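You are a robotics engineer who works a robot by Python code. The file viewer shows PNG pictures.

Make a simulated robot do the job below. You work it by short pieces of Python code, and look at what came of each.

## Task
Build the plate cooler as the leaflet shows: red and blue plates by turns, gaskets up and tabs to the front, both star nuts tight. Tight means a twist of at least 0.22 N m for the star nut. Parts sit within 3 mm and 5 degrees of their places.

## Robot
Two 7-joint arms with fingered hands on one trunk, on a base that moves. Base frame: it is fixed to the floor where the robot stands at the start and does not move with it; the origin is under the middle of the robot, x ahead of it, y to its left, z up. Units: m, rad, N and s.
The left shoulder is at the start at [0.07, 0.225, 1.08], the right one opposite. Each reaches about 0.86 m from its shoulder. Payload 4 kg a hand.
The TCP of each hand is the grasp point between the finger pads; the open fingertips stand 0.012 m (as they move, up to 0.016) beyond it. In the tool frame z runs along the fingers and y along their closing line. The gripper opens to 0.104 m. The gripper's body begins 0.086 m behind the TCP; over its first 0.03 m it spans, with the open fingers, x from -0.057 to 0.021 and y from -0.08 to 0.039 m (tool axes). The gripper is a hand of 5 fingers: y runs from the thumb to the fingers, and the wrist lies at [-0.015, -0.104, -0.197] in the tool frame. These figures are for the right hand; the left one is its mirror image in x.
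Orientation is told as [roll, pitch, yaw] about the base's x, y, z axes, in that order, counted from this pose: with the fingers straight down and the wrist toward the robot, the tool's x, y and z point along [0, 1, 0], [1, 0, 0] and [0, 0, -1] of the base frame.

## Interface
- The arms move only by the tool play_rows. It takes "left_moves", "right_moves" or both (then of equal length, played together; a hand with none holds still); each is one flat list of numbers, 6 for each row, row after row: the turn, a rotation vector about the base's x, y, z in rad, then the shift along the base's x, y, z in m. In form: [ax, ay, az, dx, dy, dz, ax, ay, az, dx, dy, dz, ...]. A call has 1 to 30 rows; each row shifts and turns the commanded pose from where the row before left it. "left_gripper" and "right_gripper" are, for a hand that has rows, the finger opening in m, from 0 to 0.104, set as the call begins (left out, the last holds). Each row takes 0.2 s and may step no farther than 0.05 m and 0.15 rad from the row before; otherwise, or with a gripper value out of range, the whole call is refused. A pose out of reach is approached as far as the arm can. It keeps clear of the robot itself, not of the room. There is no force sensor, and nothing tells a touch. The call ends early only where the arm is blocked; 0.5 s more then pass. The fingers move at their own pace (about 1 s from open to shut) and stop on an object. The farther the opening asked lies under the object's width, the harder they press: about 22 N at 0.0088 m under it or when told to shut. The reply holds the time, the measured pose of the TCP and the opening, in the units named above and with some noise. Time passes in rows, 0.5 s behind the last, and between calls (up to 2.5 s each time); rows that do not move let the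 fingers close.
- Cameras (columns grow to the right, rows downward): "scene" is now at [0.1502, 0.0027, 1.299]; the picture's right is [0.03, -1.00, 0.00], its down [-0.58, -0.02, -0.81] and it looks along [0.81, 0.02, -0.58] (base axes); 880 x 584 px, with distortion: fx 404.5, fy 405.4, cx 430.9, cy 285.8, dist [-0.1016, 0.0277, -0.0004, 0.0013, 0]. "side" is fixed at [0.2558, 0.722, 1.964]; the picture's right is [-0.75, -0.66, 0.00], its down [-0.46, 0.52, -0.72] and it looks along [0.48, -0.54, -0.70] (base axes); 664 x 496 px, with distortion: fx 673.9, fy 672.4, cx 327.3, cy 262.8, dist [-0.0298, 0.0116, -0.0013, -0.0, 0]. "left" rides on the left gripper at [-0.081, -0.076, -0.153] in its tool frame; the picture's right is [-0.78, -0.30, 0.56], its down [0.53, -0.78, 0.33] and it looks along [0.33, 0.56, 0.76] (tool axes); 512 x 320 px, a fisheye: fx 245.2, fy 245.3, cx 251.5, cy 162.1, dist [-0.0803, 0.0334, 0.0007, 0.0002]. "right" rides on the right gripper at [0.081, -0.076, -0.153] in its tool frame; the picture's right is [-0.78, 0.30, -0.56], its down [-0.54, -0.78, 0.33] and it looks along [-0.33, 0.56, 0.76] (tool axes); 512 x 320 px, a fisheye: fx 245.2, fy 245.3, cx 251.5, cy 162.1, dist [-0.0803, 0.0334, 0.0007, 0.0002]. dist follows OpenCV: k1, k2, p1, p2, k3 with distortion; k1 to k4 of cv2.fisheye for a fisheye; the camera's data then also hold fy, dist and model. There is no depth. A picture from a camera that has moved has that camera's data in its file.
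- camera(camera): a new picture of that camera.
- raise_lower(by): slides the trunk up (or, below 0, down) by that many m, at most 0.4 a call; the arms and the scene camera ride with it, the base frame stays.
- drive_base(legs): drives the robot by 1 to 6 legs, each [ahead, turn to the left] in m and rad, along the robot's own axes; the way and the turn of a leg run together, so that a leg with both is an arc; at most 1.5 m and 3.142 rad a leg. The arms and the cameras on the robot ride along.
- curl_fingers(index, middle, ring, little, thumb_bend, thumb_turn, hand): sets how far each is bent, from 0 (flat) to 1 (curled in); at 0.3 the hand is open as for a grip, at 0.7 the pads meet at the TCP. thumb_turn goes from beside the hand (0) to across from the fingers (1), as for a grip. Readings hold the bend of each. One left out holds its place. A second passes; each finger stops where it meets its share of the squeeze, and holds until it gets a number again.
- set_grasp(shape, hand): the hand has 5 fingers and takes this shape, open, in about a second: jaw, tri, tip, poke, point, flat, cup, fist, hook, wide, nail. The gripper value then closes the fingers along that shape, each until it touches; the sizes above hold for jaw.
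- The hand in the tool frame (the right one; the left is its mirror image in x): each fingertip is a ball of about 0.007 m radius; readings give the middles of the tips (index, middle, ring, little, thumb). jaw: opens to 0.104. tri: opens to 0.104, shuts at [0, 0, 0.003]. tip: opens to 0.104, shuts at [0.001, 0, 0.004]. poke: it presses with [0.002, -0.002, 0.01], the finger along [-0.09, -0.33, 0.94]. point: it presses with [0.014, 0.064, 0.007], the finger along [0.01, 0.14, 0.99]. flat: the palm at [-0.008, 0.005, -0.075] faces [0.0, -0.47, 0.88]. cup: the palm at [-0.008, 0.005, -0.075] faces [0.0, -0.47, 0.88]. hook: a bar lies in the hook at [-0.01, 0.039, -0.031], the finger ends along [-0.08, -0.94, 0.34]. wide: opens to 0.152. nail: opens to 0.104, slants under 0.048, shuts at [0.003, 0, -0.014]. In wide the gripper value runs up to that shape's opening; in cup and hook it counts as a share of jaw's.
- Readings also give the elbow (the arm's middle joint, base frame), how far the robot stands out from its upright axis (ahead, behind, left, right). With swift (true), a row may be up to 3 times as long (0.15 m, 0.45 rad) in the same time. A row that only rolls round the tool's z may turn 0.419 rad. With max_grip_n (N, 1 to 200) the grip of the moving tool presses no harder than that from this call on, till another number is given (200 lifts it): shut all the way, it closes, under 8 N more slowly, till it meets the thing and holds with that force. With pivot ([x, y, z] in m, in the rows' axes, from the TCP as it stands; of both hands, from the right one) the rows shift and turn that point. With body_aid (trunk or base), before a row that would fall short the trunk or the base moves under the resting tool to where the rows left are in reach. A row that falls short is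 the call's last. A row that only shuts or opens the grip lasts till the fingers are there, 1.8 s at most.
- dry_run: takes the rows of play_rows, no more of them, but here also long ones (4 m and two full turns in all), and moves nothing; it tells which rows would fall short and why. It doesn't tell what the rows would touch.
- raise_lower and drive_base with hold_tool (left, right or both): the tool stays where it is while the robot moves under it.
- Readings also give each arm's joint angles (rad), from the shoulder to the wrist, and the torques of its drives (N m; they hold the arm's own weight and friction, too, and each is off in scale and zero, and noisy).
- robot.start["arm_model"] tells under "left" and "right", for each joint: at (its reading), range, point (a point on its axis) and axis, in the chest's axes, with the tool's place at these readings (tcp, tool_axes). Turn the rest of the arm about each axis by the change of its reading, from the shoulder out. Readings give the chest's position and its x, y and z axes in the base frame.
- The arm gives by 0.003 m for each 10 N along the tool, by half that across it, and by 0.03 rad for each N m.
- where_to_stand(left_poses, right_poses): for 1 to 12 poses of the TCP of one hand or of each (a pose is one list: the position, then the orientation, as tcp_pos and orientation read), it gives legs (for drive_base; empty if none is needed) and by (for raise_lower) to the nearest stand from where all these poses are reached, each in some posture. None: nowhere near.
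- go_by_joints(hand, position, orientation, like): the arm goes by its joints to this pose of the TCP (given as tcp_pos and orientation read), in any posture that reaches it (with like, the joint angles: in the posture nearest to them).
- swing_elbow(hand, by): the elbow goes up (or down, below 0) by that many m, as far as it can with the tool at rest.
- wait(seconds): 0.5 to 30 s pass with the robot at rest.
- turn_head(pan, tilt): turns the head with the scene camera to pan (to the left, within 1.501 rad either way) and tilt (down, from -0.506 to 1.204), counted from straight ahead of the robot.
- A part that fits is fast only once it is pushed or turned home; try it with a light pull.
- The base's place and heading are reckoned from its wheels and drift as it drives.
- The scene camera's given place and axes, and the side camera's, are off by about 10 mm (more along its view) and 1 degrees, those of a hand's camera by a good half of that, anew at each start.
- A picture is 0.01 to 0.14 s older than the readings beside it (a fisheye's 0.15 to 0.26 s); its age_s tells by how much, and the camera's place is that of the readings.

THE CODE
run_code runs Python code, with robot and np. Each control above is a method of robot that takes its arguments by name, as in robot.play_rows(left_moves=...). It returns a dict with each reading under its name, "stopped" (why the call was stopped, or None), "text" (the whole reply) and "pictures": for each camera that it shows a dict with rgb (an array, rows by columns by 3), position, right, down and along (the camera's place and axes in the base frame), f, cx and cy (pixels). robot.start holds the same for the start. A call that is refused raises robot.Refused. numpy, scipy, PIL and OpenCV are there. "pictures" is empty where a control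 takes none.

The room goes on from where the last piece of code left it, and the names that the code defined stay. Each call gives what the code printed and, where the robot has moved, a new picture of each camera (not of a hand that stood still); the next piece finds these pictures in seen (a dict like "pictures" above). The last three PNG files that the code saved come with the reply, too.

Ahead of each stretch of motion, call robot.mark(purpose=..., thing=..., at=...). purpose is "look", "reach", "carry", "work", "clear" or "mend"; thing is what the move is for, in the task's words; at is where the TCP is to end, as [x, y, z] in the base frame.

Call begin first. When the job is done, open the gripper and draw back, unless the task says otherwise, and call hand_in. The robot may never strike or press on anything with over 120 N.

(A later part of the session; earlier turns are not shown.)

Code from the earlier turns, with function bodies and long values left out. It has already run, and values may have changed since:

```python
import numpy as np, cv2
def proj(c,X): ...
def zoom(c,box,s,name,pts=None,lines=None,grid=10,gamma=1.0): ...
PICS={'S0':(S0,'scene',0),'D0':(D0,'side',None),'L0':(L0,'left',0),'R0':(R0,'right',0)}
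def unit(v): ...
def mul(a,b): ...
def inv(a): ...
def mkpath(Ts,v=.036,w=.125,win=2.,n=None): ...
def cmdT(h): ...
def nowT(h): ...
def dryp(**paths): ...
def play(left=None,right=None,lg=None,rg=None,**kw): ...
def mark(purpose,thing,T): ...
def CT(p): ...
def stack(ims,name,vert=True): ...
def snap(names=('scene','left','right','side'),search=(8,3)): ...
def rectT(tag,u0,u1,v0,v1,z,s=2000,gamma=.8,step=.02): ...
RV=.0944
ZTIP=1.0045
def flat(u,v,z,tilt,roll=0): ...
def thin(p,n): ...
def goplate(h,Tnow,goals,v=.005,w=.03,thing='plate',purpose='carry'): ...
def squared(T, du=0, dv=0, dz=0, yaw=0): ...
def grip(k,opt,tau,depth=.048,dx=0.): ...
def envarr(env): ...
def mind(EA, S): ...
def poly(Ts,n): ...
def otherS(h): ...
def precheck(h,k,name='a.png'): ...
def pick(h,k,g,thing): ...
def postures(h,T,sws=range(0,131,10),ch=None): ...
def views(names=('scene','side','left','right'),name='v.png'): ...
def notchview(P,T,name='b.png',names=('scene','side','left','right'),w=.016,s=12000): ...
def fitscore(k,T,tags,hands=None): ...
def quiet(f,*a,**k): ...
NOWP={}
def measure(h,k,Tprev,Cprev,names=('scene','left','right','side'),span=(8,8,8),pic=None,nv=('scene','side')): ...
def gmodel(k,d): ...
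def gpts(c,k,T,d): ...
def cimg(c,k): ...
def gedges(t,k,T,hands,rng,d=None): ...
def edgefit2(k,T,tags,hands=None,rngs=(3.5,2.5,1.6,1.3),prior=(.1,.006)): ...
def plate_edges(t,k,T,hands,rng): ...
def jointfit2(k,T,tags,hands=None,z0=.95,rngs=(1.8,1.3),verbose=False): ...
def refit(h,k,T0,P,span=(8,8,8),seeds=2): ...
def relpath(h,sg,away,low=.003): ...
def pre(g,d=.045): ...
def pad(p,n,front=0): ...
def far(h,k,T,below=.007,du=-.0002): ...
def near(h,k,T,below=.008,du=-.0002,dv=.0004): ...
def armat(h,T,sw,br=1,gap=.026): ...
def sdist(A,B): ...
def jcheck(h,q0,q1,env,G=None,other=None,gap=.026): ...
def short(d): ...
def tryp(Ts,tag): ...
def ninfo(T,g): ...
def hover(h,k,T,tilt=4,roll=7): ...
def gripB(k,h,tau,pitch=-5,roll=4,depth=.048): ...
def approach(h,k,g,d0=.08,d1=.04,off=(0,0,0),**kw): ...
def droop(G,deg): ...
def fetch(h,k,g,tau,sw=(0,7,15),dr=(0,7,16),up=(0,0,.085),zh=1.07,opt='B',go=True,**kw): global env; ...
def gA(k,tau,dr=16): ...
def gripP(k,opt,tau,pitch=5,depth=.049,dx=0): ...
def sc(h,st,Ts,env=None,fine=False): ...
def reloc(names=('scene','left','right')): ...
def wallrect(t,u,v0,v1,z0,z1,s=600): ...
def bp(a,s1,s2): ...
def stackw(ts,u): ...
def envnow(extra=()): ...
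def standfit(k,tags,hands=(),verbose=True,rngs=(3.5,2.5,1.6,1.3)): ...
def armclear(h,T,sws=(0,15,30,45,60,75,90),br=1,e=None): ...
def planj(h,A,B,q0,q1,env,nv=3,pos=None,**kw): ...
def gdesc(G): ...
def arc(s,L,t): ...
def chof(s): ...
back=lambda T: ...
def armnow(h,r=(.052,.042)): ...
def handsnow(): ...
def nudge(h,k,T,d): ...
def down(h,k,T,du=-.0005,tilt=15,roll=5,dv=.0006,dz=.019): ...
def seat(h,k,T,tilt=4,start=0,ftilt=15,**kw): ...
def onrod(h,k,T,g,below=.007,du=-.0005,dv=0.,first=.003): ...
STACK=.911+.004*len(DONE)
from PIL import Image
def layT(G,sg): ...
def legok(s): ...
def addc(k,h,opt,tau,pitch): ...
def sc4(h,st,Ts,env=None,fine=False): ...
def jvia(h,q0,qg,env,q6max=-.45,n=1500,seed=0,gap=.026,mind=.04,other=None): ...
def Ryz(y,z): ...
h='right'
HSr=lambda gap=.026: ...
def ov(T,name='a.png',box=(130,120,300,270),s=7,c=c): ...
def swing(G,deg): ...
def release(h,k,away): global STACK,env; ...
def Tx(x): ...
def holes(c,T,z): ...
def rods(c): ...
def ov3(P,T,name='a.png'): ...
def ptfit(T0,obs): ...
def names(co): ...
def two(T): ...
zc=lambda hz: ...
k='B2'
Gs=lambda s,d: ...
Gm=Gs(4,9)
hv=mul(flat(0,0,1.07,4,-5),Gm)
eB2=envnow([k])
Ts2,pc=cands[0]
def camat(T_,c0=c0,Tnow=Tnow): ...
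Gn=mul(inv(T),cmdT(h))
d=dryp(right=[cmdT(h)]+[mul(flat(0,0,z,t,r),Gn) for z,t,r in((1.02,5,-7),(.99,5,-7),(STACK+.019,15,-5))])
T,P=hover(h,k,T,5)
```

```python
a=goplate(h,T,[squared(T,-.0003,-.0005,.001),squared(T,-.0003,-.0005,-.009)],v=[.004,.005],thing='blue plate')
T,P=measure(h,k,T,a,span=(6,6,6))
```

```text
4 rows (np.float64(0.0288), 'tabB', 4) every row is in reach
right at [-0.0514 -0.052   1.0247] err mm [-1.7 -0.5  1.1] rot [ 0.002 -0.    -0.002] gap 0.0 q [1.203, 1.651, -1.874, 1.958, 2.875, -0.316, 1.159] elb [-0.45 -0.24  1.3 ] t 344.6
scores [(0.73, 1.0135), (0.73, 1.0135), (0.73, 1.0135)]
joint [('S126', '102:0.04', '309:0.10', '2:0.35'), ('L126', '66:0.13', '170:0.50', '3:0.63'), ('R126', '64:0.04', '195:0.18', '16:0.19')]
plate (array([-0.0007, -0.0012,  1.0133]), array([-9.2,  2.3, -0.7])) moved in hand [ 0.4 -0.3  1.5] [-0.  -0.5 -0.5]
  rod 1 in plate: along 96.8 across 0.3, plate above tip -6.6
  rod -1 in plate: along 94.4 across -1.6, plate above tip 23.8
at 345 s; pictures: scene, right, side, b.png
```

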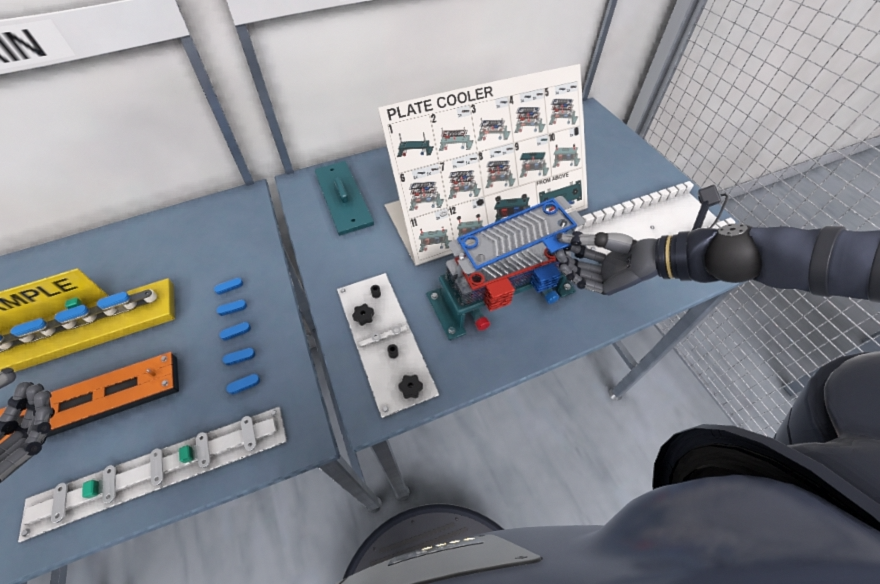

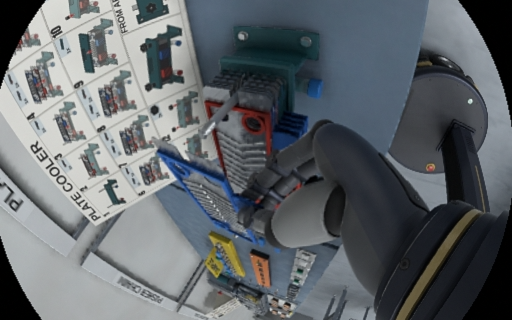

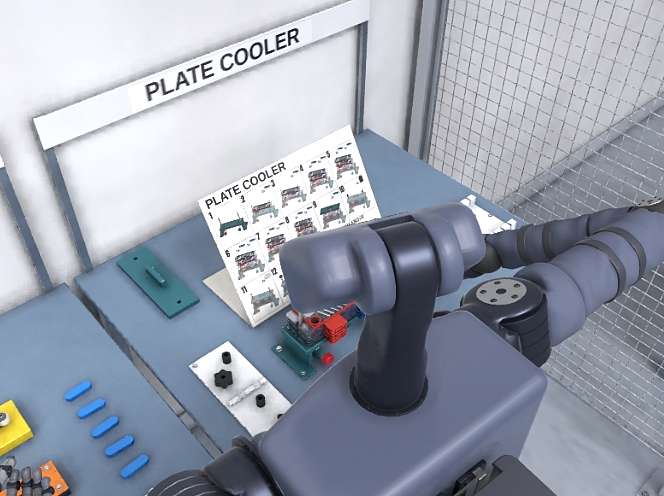

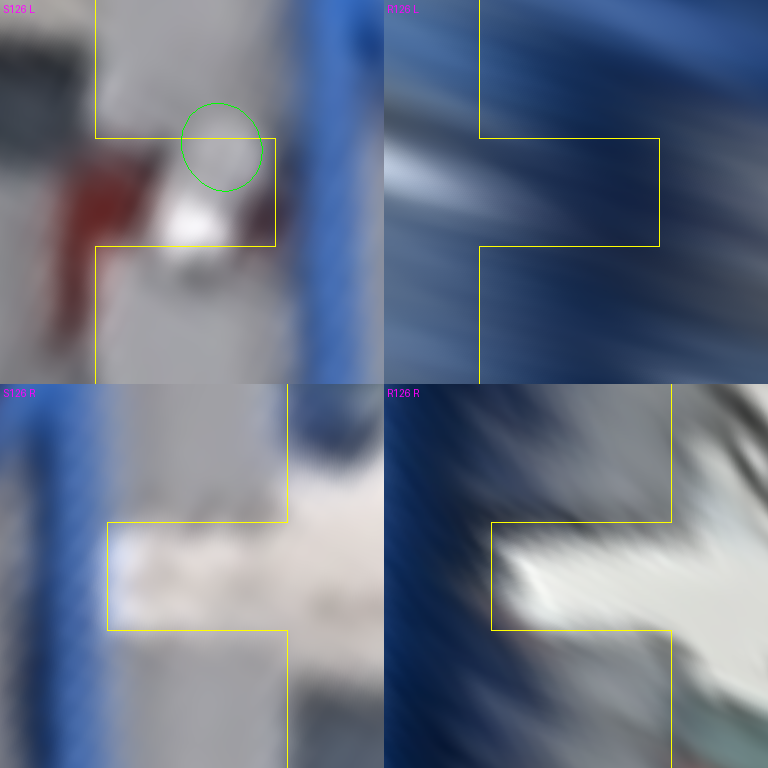

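```python
T,P=seat(h,k,T,start=2)
```

```text
6 rows (np.float64(0.0043), 'tabB', 6) right hand would fall short: row 5 (row 5: joint 3, 5 at its end (1 is at the shoulder); short by 0.008 m and 0.0 rad; another posture of the arm reaches the last pose; with body_aid the robot looks for a place from which the rows are in reach)
Traceback (most recent call last):
  File "code231", line 1, in <module>
    T,P=seat(h,k,T,start=2)
        ~~~~^^^^^^^^^^^^^^^
  File "code156", line 8, in seat
    T,P=near(h,k,T,du=-.0006,dv=.0003)
        ~~~~^^^^^^^^^^^^^^^^^^^^^^^^^^
  File "code90", line 7, in near
    a=goplate(h,T,[squared(T,du,dv*sg,min(0,.006-hz)),squared(T,du,dv*sg,-hz-below)],v=[.007,.006],thing=('red' if sg>0 else 'blue')+' plate')
  File "code44", line 5, in goplate
    assert d.startswith('every') and c[0]>.003
           ^^^^^^^^^^^^^^^^^^^^^^^^^^^^^^^^^^^
AssertionError
at 345 s; pictures: scene, side
```

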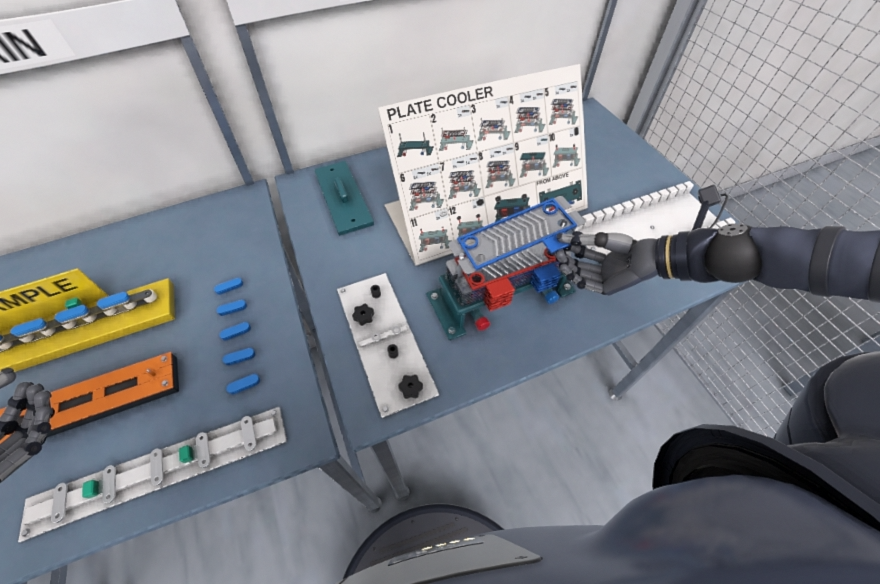

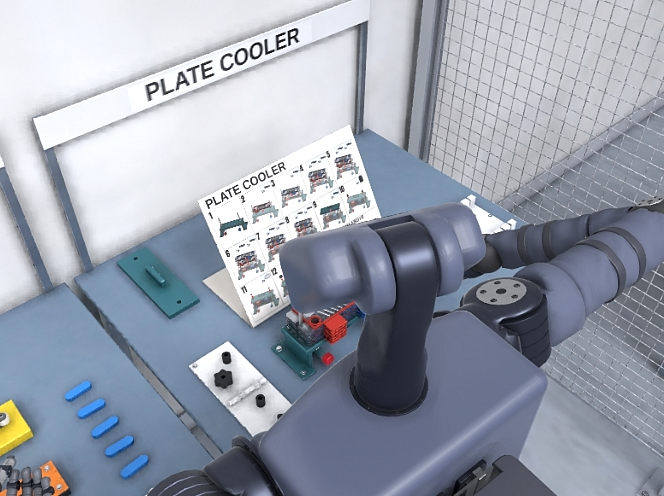

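```python
Gn=mul(inv(T),cmdT(h))
for tl,ro in((6,-6),(9,-6),(12,-5)):
    zc=lambda hz:ZTIP+hz-RV*np.tan(np.radians(-ro))
    W=[squared(flat(0,0,zc(.005),tl,ro),-.0005,-.0003),squared(flat(0,0,zc(-.008),tl,ro),-.0005,-.0003),flat(0,0,STACK+.019,15,-5)]
    pp_=mkpath([cmdT(h)]+[mul(w,Gn) for w in W],v=.006,w=.04);print(tl,ro,len(pp_),short(dryp(right=pp_)))
postures(h,cmdT(h),range(20,121,20))
```

```text
6 -6 12 every row is in reach
9 -6 12 every row is in reach
12 -5 12 every row is in reach
20 [-0.22  0.45  0.57  1.95 -1.77  1.42 -1.18] | [ 1.37 -1.42  1.96] [0.56 0.56] [-0.48 -0.06  1.02]
40 [-0.38  0.7   0.45  1.95 -1.59  1.13 -1.15] | [ 1.55 -1.13  1.99] [0.56 0.56] [-0.51 -0.12  1.07]
60 [-0.54  0.96  0.36  1.95 -1.39  0.83 -1.18] | [ 1.75 -0.83  1.96] [0.56 0.56] [-0.52 -0.18  1.14]
80 [-0.74  1.22  0.33  1.95 -1.09  0.55 -1.33] | [ 2.05 -0.55  1.81] [0.41 0.41] [-0.5  -0.22  1.21]
100 [ 1.73  1.67 -2.36  1.95 -0.45  0.34 -1.83] | [ 2.69 -0.34  1.31] [0.21 0.17] [-0.46 -0.24  1.29]
120 [-0.45  1.78 -0.4   1.95  0.59  0.36 -2.73] | [-2.56 -0.36  0.42] [0.28 0.31] [-0.4  -0.23  1.35]
at 345 s; pictures: scene, side
```

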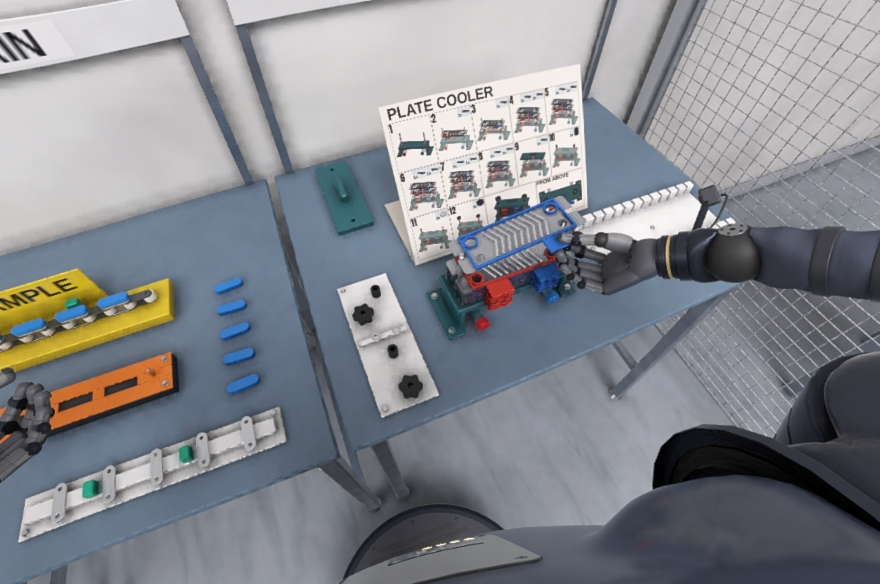

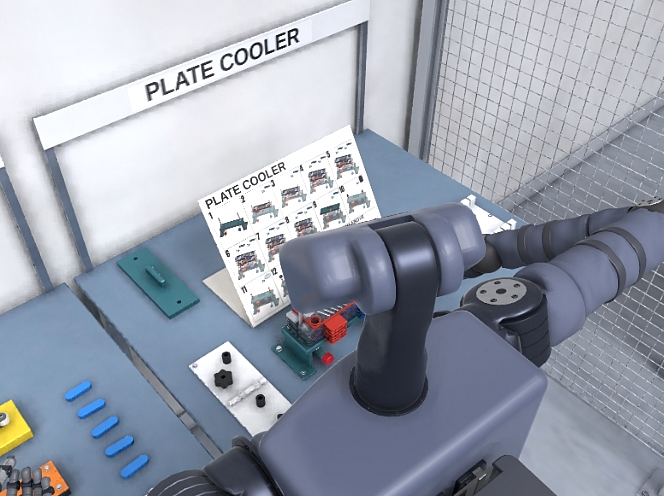

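```python
tl,ro=9,-6;zc=lambda hz:ZTIP+hz-RV*np.tan(np.radians(-ro))
a=goplate(h,T,[squared(flat(0,0,zc(.005),tl,ro),-.0005,-.0003)],v=.006,w=.04,thing='blue plate');T,P=measure(h,k,T,a,span=(6,6,6))
```

```text
5 rows (np.float64(0.0214), 'tabB', 5) every row is in reach
right at [-0.0506 -0.0498  1.0135] err mm [-2.2  1.1  0.8] rot [ 0.    -0.008  0.002] gap 0.0 q [1.173, 1.621, -1.833, 1.92, 2.726, -0.386, 1.405] elb [-0.45 -0.24  1.3 ] t 345.8
scores [(0.66, 1.0008), (0.66, 1.0008), (0.66, 1.0008)]
joint [('S127', '102:0.04', '282:0.11', '5:0.84'), ('L127', '66:0.11', '126:0.27', '3:0.82'), ('R127', '62:0.05', '192:0.19', '20:0.11')]
plate (array([-0.0015,  0.0002,  0.9999]), array([-6.5,  8.1, -0.5])) moved in hand [-0.5 -1.1  0.6] [-0.5 -0.9  0.1]
  rod 1 in plate: along 94.8 across -1.4, plate above tip -15.6
  rod -1 in plate: along 95.2 across -1.5, plate above tip 6.1
at 346 s; pictures: scene, right, side, b.png
```

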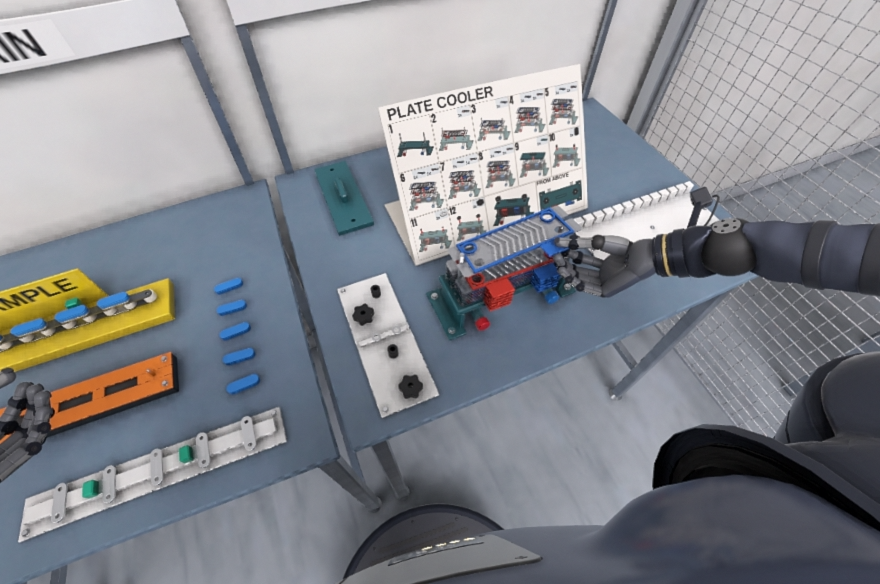

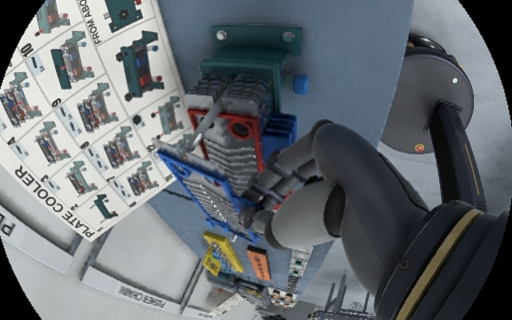

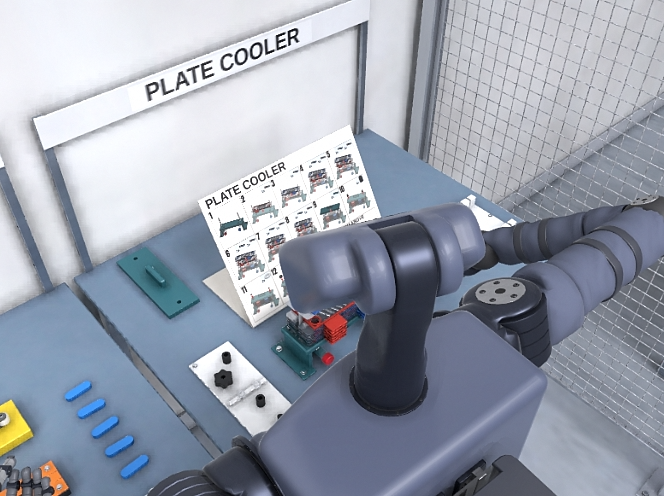

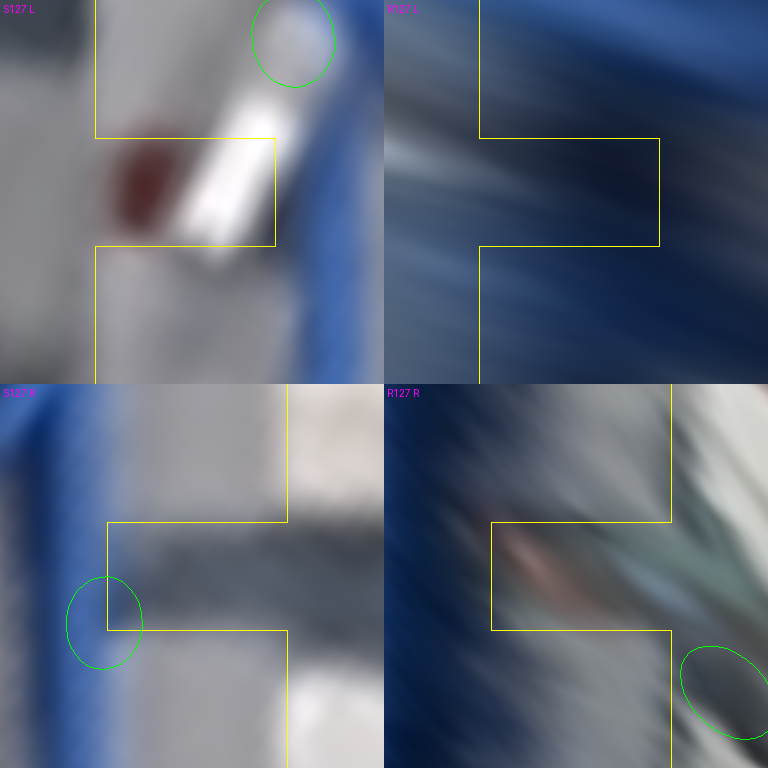

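```python
a=goplate(h,T,[squared(flat(0,0,zc(.003),tl,ro),-.0005,-.0002),squared(flat(0,0,zc(-.008),tl+1,ro),-.0005,-.0002)],v=.005,w=.04,thing='blue plate');T,P=measure(h,k,T,a,span=(6,6,6))
ni=ninfo(T,-1);print(ni)
if ni[2]<-.0035 and abs(ni[1]+.0005)<.0017: T,P=down(h,k,T,du=-.0007,tilt=15,dv=.0003)
```

```text
4 rows (np.float64(0.012), 'tabB', 4) every row is in reach
right at [-0.0487 -0.0502  1.0013] err mm [-1.6  1.2  0.9] rot [-0.    -0.007  0.006] gap 0.0 q [1.155, 1.592, -1.836, 1.888, 2.728, -0.396, 1.419] elb [-0.44 -0.24  1.29] t 347.0
scores [(0.7, 0.9856), (0.7, 0.9856), (0.69, 0.9857)]
joint [('S128', '102:0.05', '282:0.10', '5:0.95'), ('L128', '66:0.10', '98:0.41', '0:0.00'), ('R128', '60:0.04', '187:0.20', '27:0.16')]
plate (array([-0.0007,  0.0003,  0.9852]), array([-5.9, 10.2, -0.6])) moved in hand [-0.8  0.4 -1.4] [ 0.   0.2 -0.1]
  rod 1 in plate: along 94.6 across -0.6, plate above tip -29.2
  rod -1 in plate: along 95.2 across -0.8, plate above tip -9.5
(np.float64(0.09519566101801112), np.float64(-0.0007593676021693043), np.float64(-0.009517486451866009))
3 rows (np.float64(0.0075), 'tabB', 3) every row is in reach
right at [-0.0478 -0.0507  0.9929] err mm [-1.7  1.2  0.8] rot [-0.005 -0.    -0.004] gap 0.0 q [1.154, 1.576, -1.81, 1.876, 2.559, -0.435, 1.662] elb [-0.43 -0.24  1.29] t 348.0
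scores [(0.67, 0.9744), (0.67, 0.9744), (0.67, 0.9743)]
joint [('S129', '102:0.05', '279:0.11', '12:0.60'), ('L129', '66:0.11', '72:0.40', '8:0.30'), ('R129', '58:0.05', '183:0.17', '26:0.20')]
plate (array([-0.0006, -0.0002,  0.9736]), array([-5.8, 14.3, -0.7])) moved in hand [ 0.2  0.2 -0.2] [-0.8 -0.7  0.1]
  rod 1 in plate: along 95.1 across -0.8, plate above tip -40.7
  rod -1 in plate: along 94.7 across -0.6, plate above tip -21.4
at 348 s; pictures: scene, right, side, b.png
```

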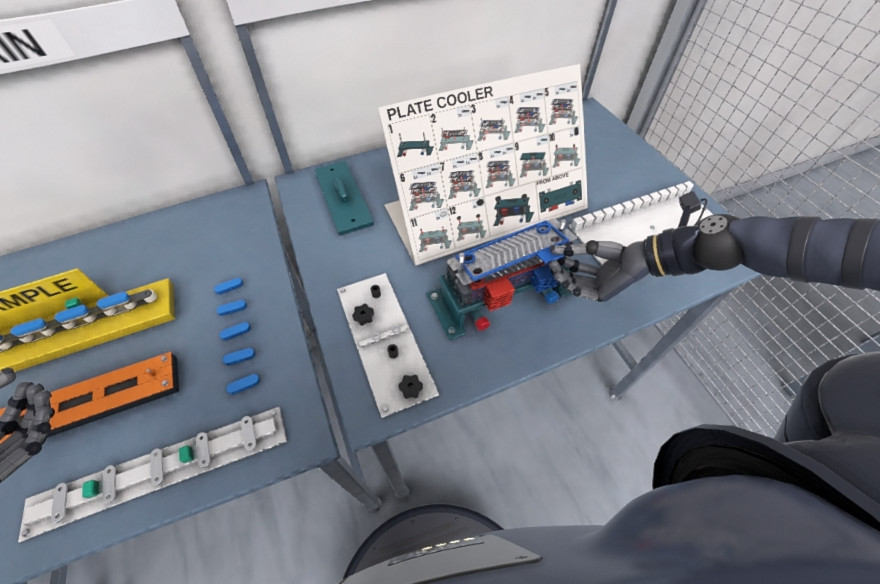

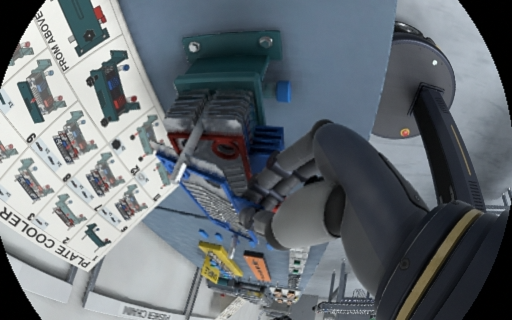

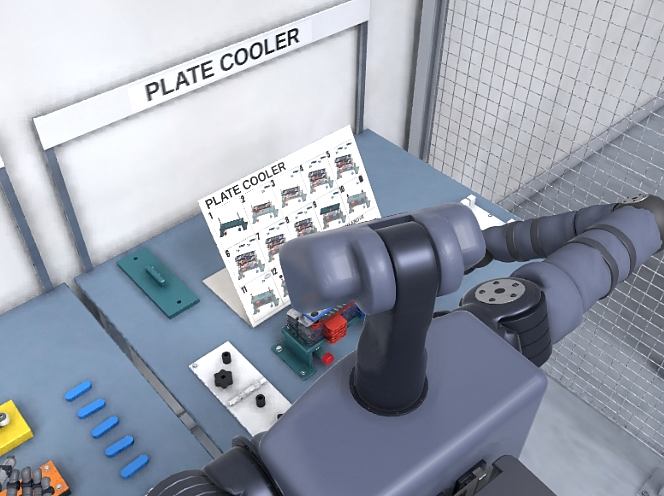

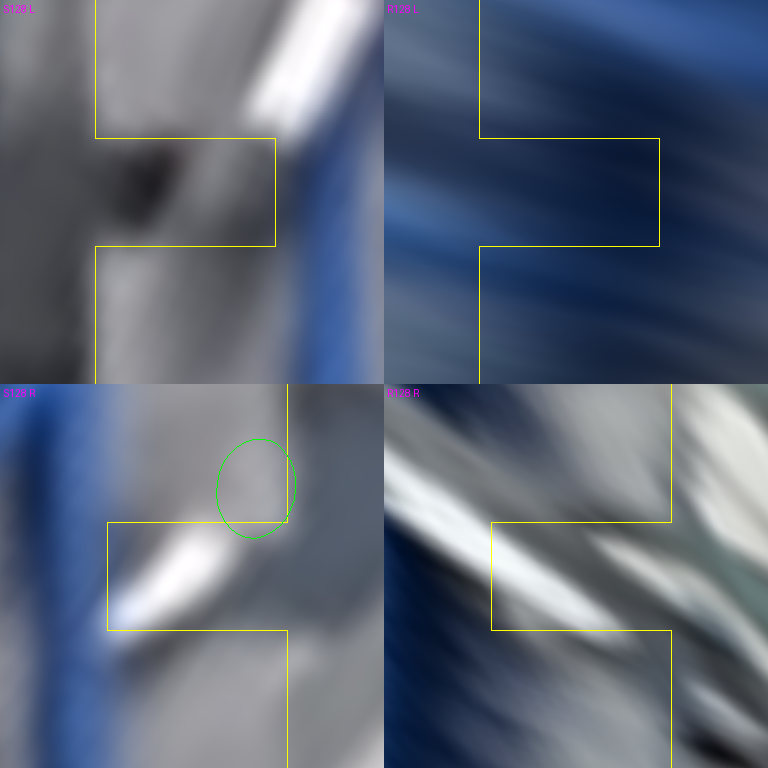

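```python
T=release(h,k,[-.03,0,.05])
```

```text
(np.float64(0.0011), 'tabB', 2) every row is in reach
right at [-0.1068 -0.0511  1.0391] err mm [-2.6  0.9 -0. ] rot [-0.005 -0.003 -0.002] gap 0.011 q [1.103, 1.812, -1.721, 2.08, 2.492, -0.487, 1.712] elb [-0.5  -0.23  1.33] t 350.2
lies (array([-0.0009,  0.    ,  0.9549]), array([ 0. , -0.8,  0.4])) 0.73
  rod 1 in plate: along 94.4 across -1.5, plate above tip -49.6
  rod -1 in plate: along 94.4 across -0.3, plate above tip -49.7
at 350 s; pictures: scene, right, side, b.png
```

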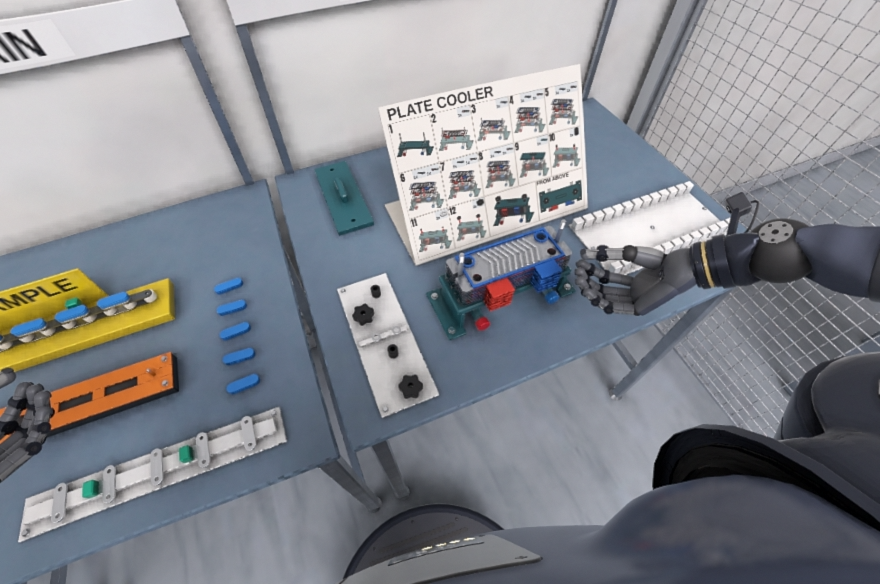

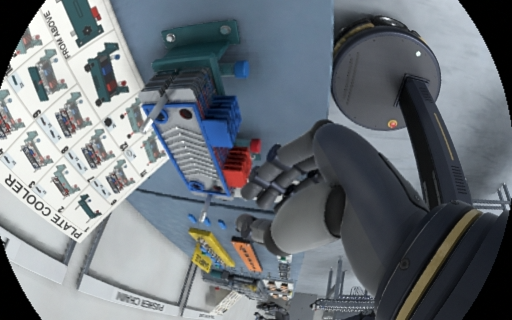

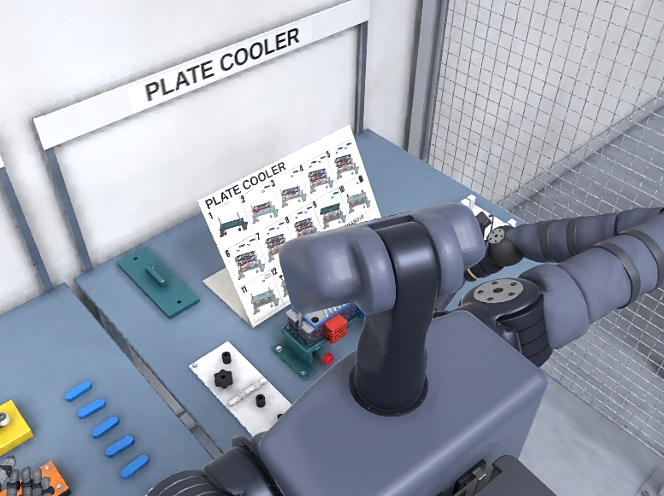

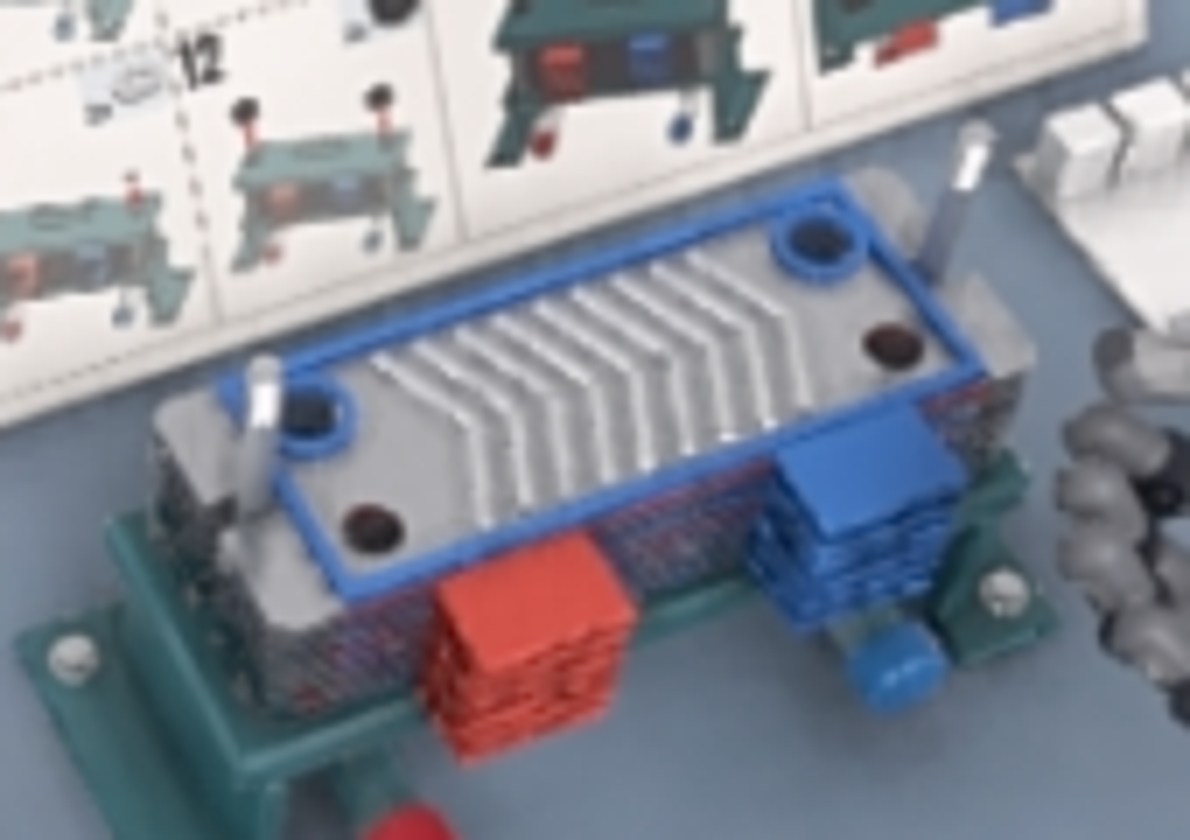

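```python
def rectP(tag,O,ex,ey,w,hh,s=3000,gamma=.9):
    c=CT(tag);xs=np.arange(0,w,1/s);ys=np.arange(0,hh,1/s);Xx,Yy=np.meshgrid(xs,ys);Pp=np.array(O)+Xx.ravel()[:,None]*np.array(ex)+Yy.ravel()[:,None]*np.array(ey)
    q=proj(c,Pp).astype(np.float32);a=cv2.remap(c['rgb'],q[:,0].reshape(Xx.shape),q[:,1].reshape(Xx.shape),cv2.INTER_CUBIC);return Image.fromarray((255*(a/255.)**gamma).astype(np.uint8))
Pq=quiet(snap,('scene','right','left','side'));PEND=Pq
ey=unit(np.array([.1245-.276,0,.85-1.111]))
rectP(Pq['scene'],[.276,.13,1.111],[0,-1,0],ey,.424,.302).save('a.png')
print([t for t in PICS if t[0]=='S'][:20])
```

```text
['S0', 'S1', 'S2', 'S3', 'S4', 'S6', 'S7', 'S8', 'S9', 'S10', 'S11', 'S12', 'S13', 'S14', 'S15', 'S16', 'S17', 'S18', 'S19', 'S20']
at 350 s; pictures: a.png
```

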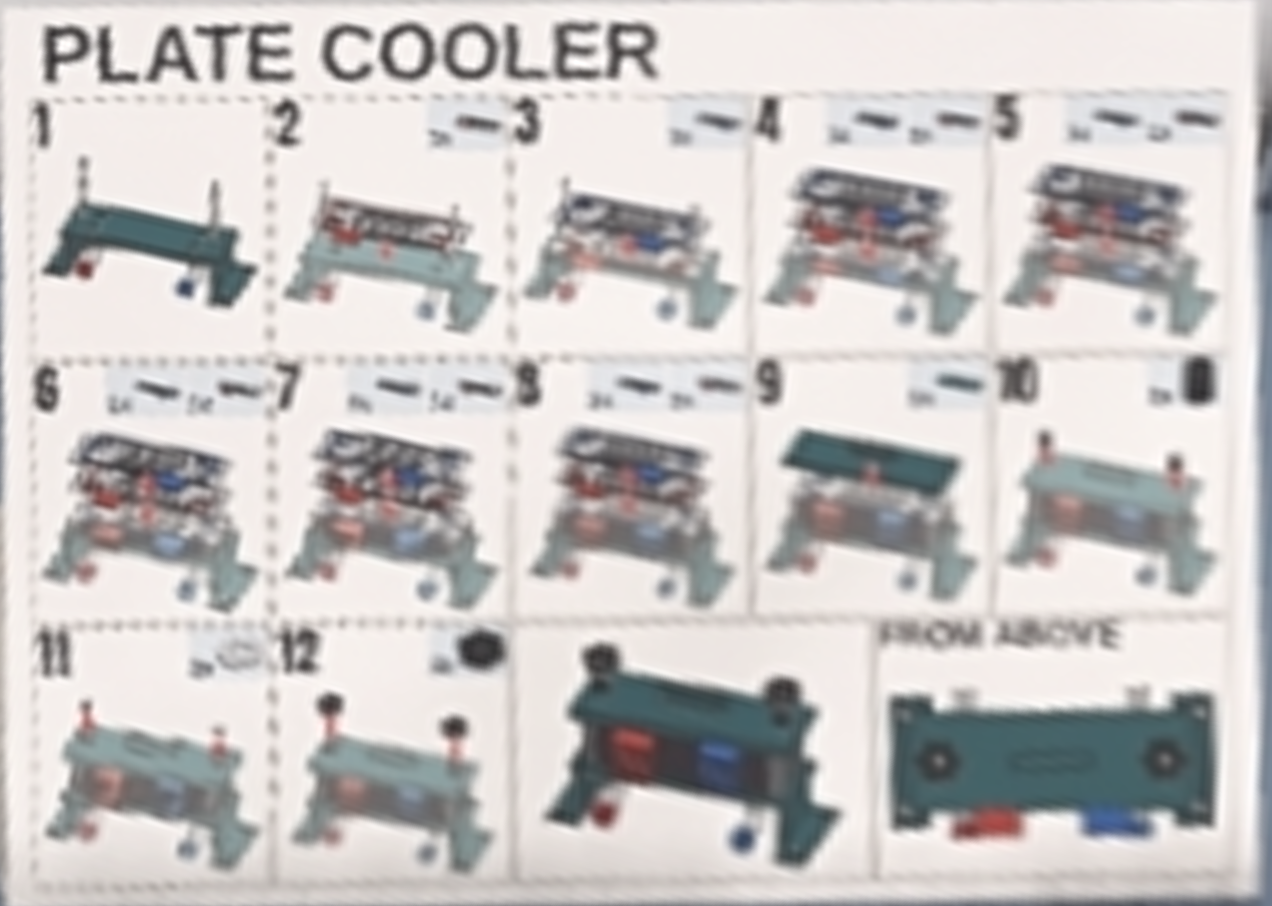

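```python
ims=[rectT(t,.25,.51,.16,.265,.857,s=3000,gamma=.7) for t in('R90','R91','S89',PEND['scene'],PEND['side'])];stack(ims,'a.png',False)
zoom(CT('R90'),(0,0,200,260),5,'b.png',gamma=.7,grid=20)
```

```text
at 350 s; pictures: a.png, b.png
```

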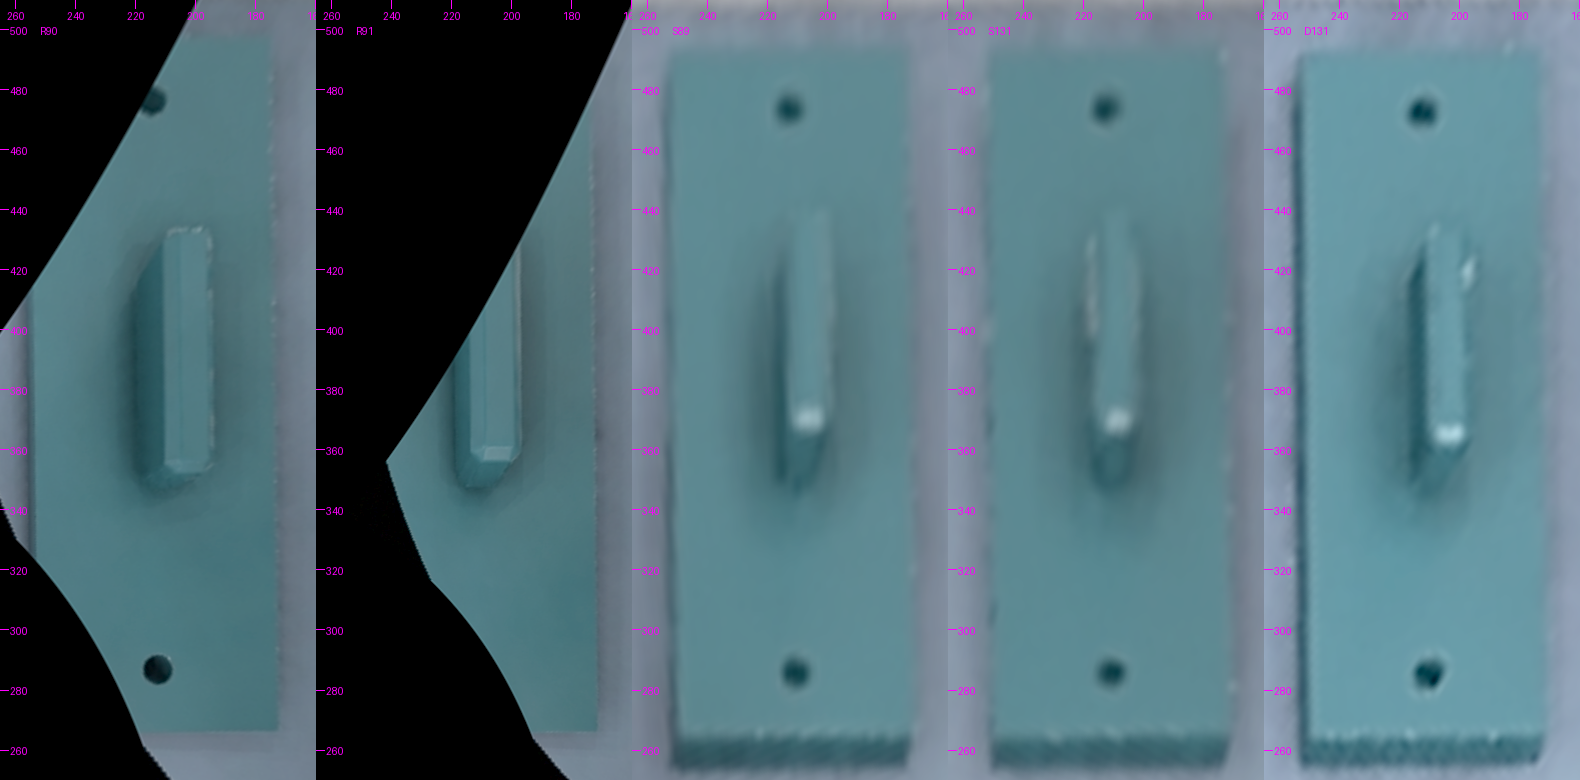

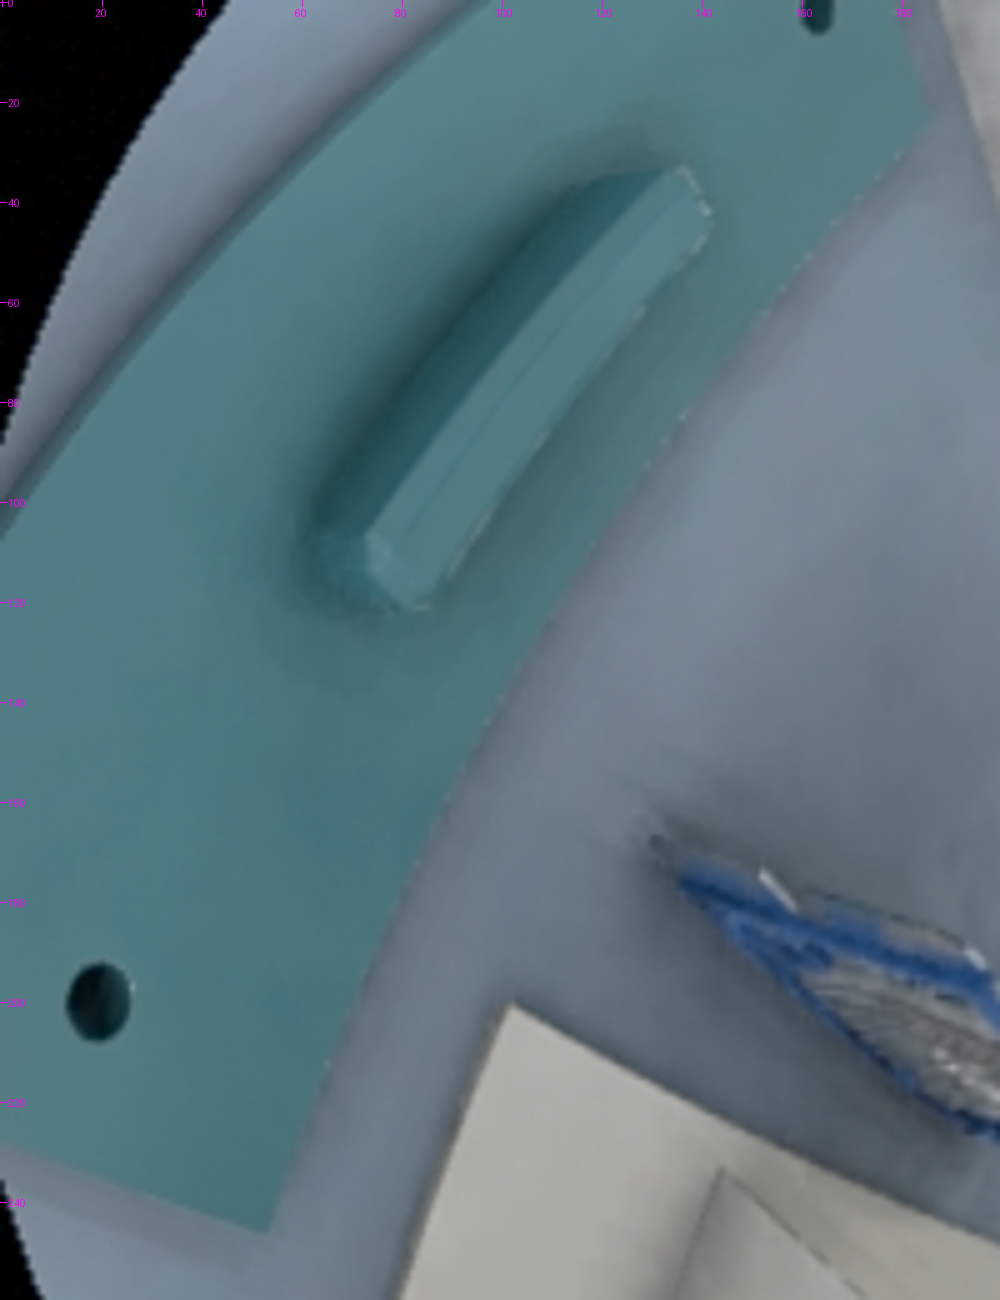

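```python
stack([zoom(CT('R123'),(0,50,120,250),5,None,gamma=.55,grid=20),zoom(CT('R122'),(0,90,100,250),6,None,gamma=.55,grid=20)],'a.png',False)
stack([zoom(CT('R102'),(0,105,110,260),7,None,gamma=.8,grid=20),zoom(CT('R103'),(0,80,100,235),7,None,gamma=.8,grid=20)],'b.png',False)
stack([zoom(CT('R92'),(340,10,440,150),7,None,gamma=.8,grid=20),zoom(CT('S89'),(550,305,620,440),7,None,gamma=.8,grid=20)],'c.png',False)
```

```text
at 350 s; pictures: a.png, b.png, c.png
```

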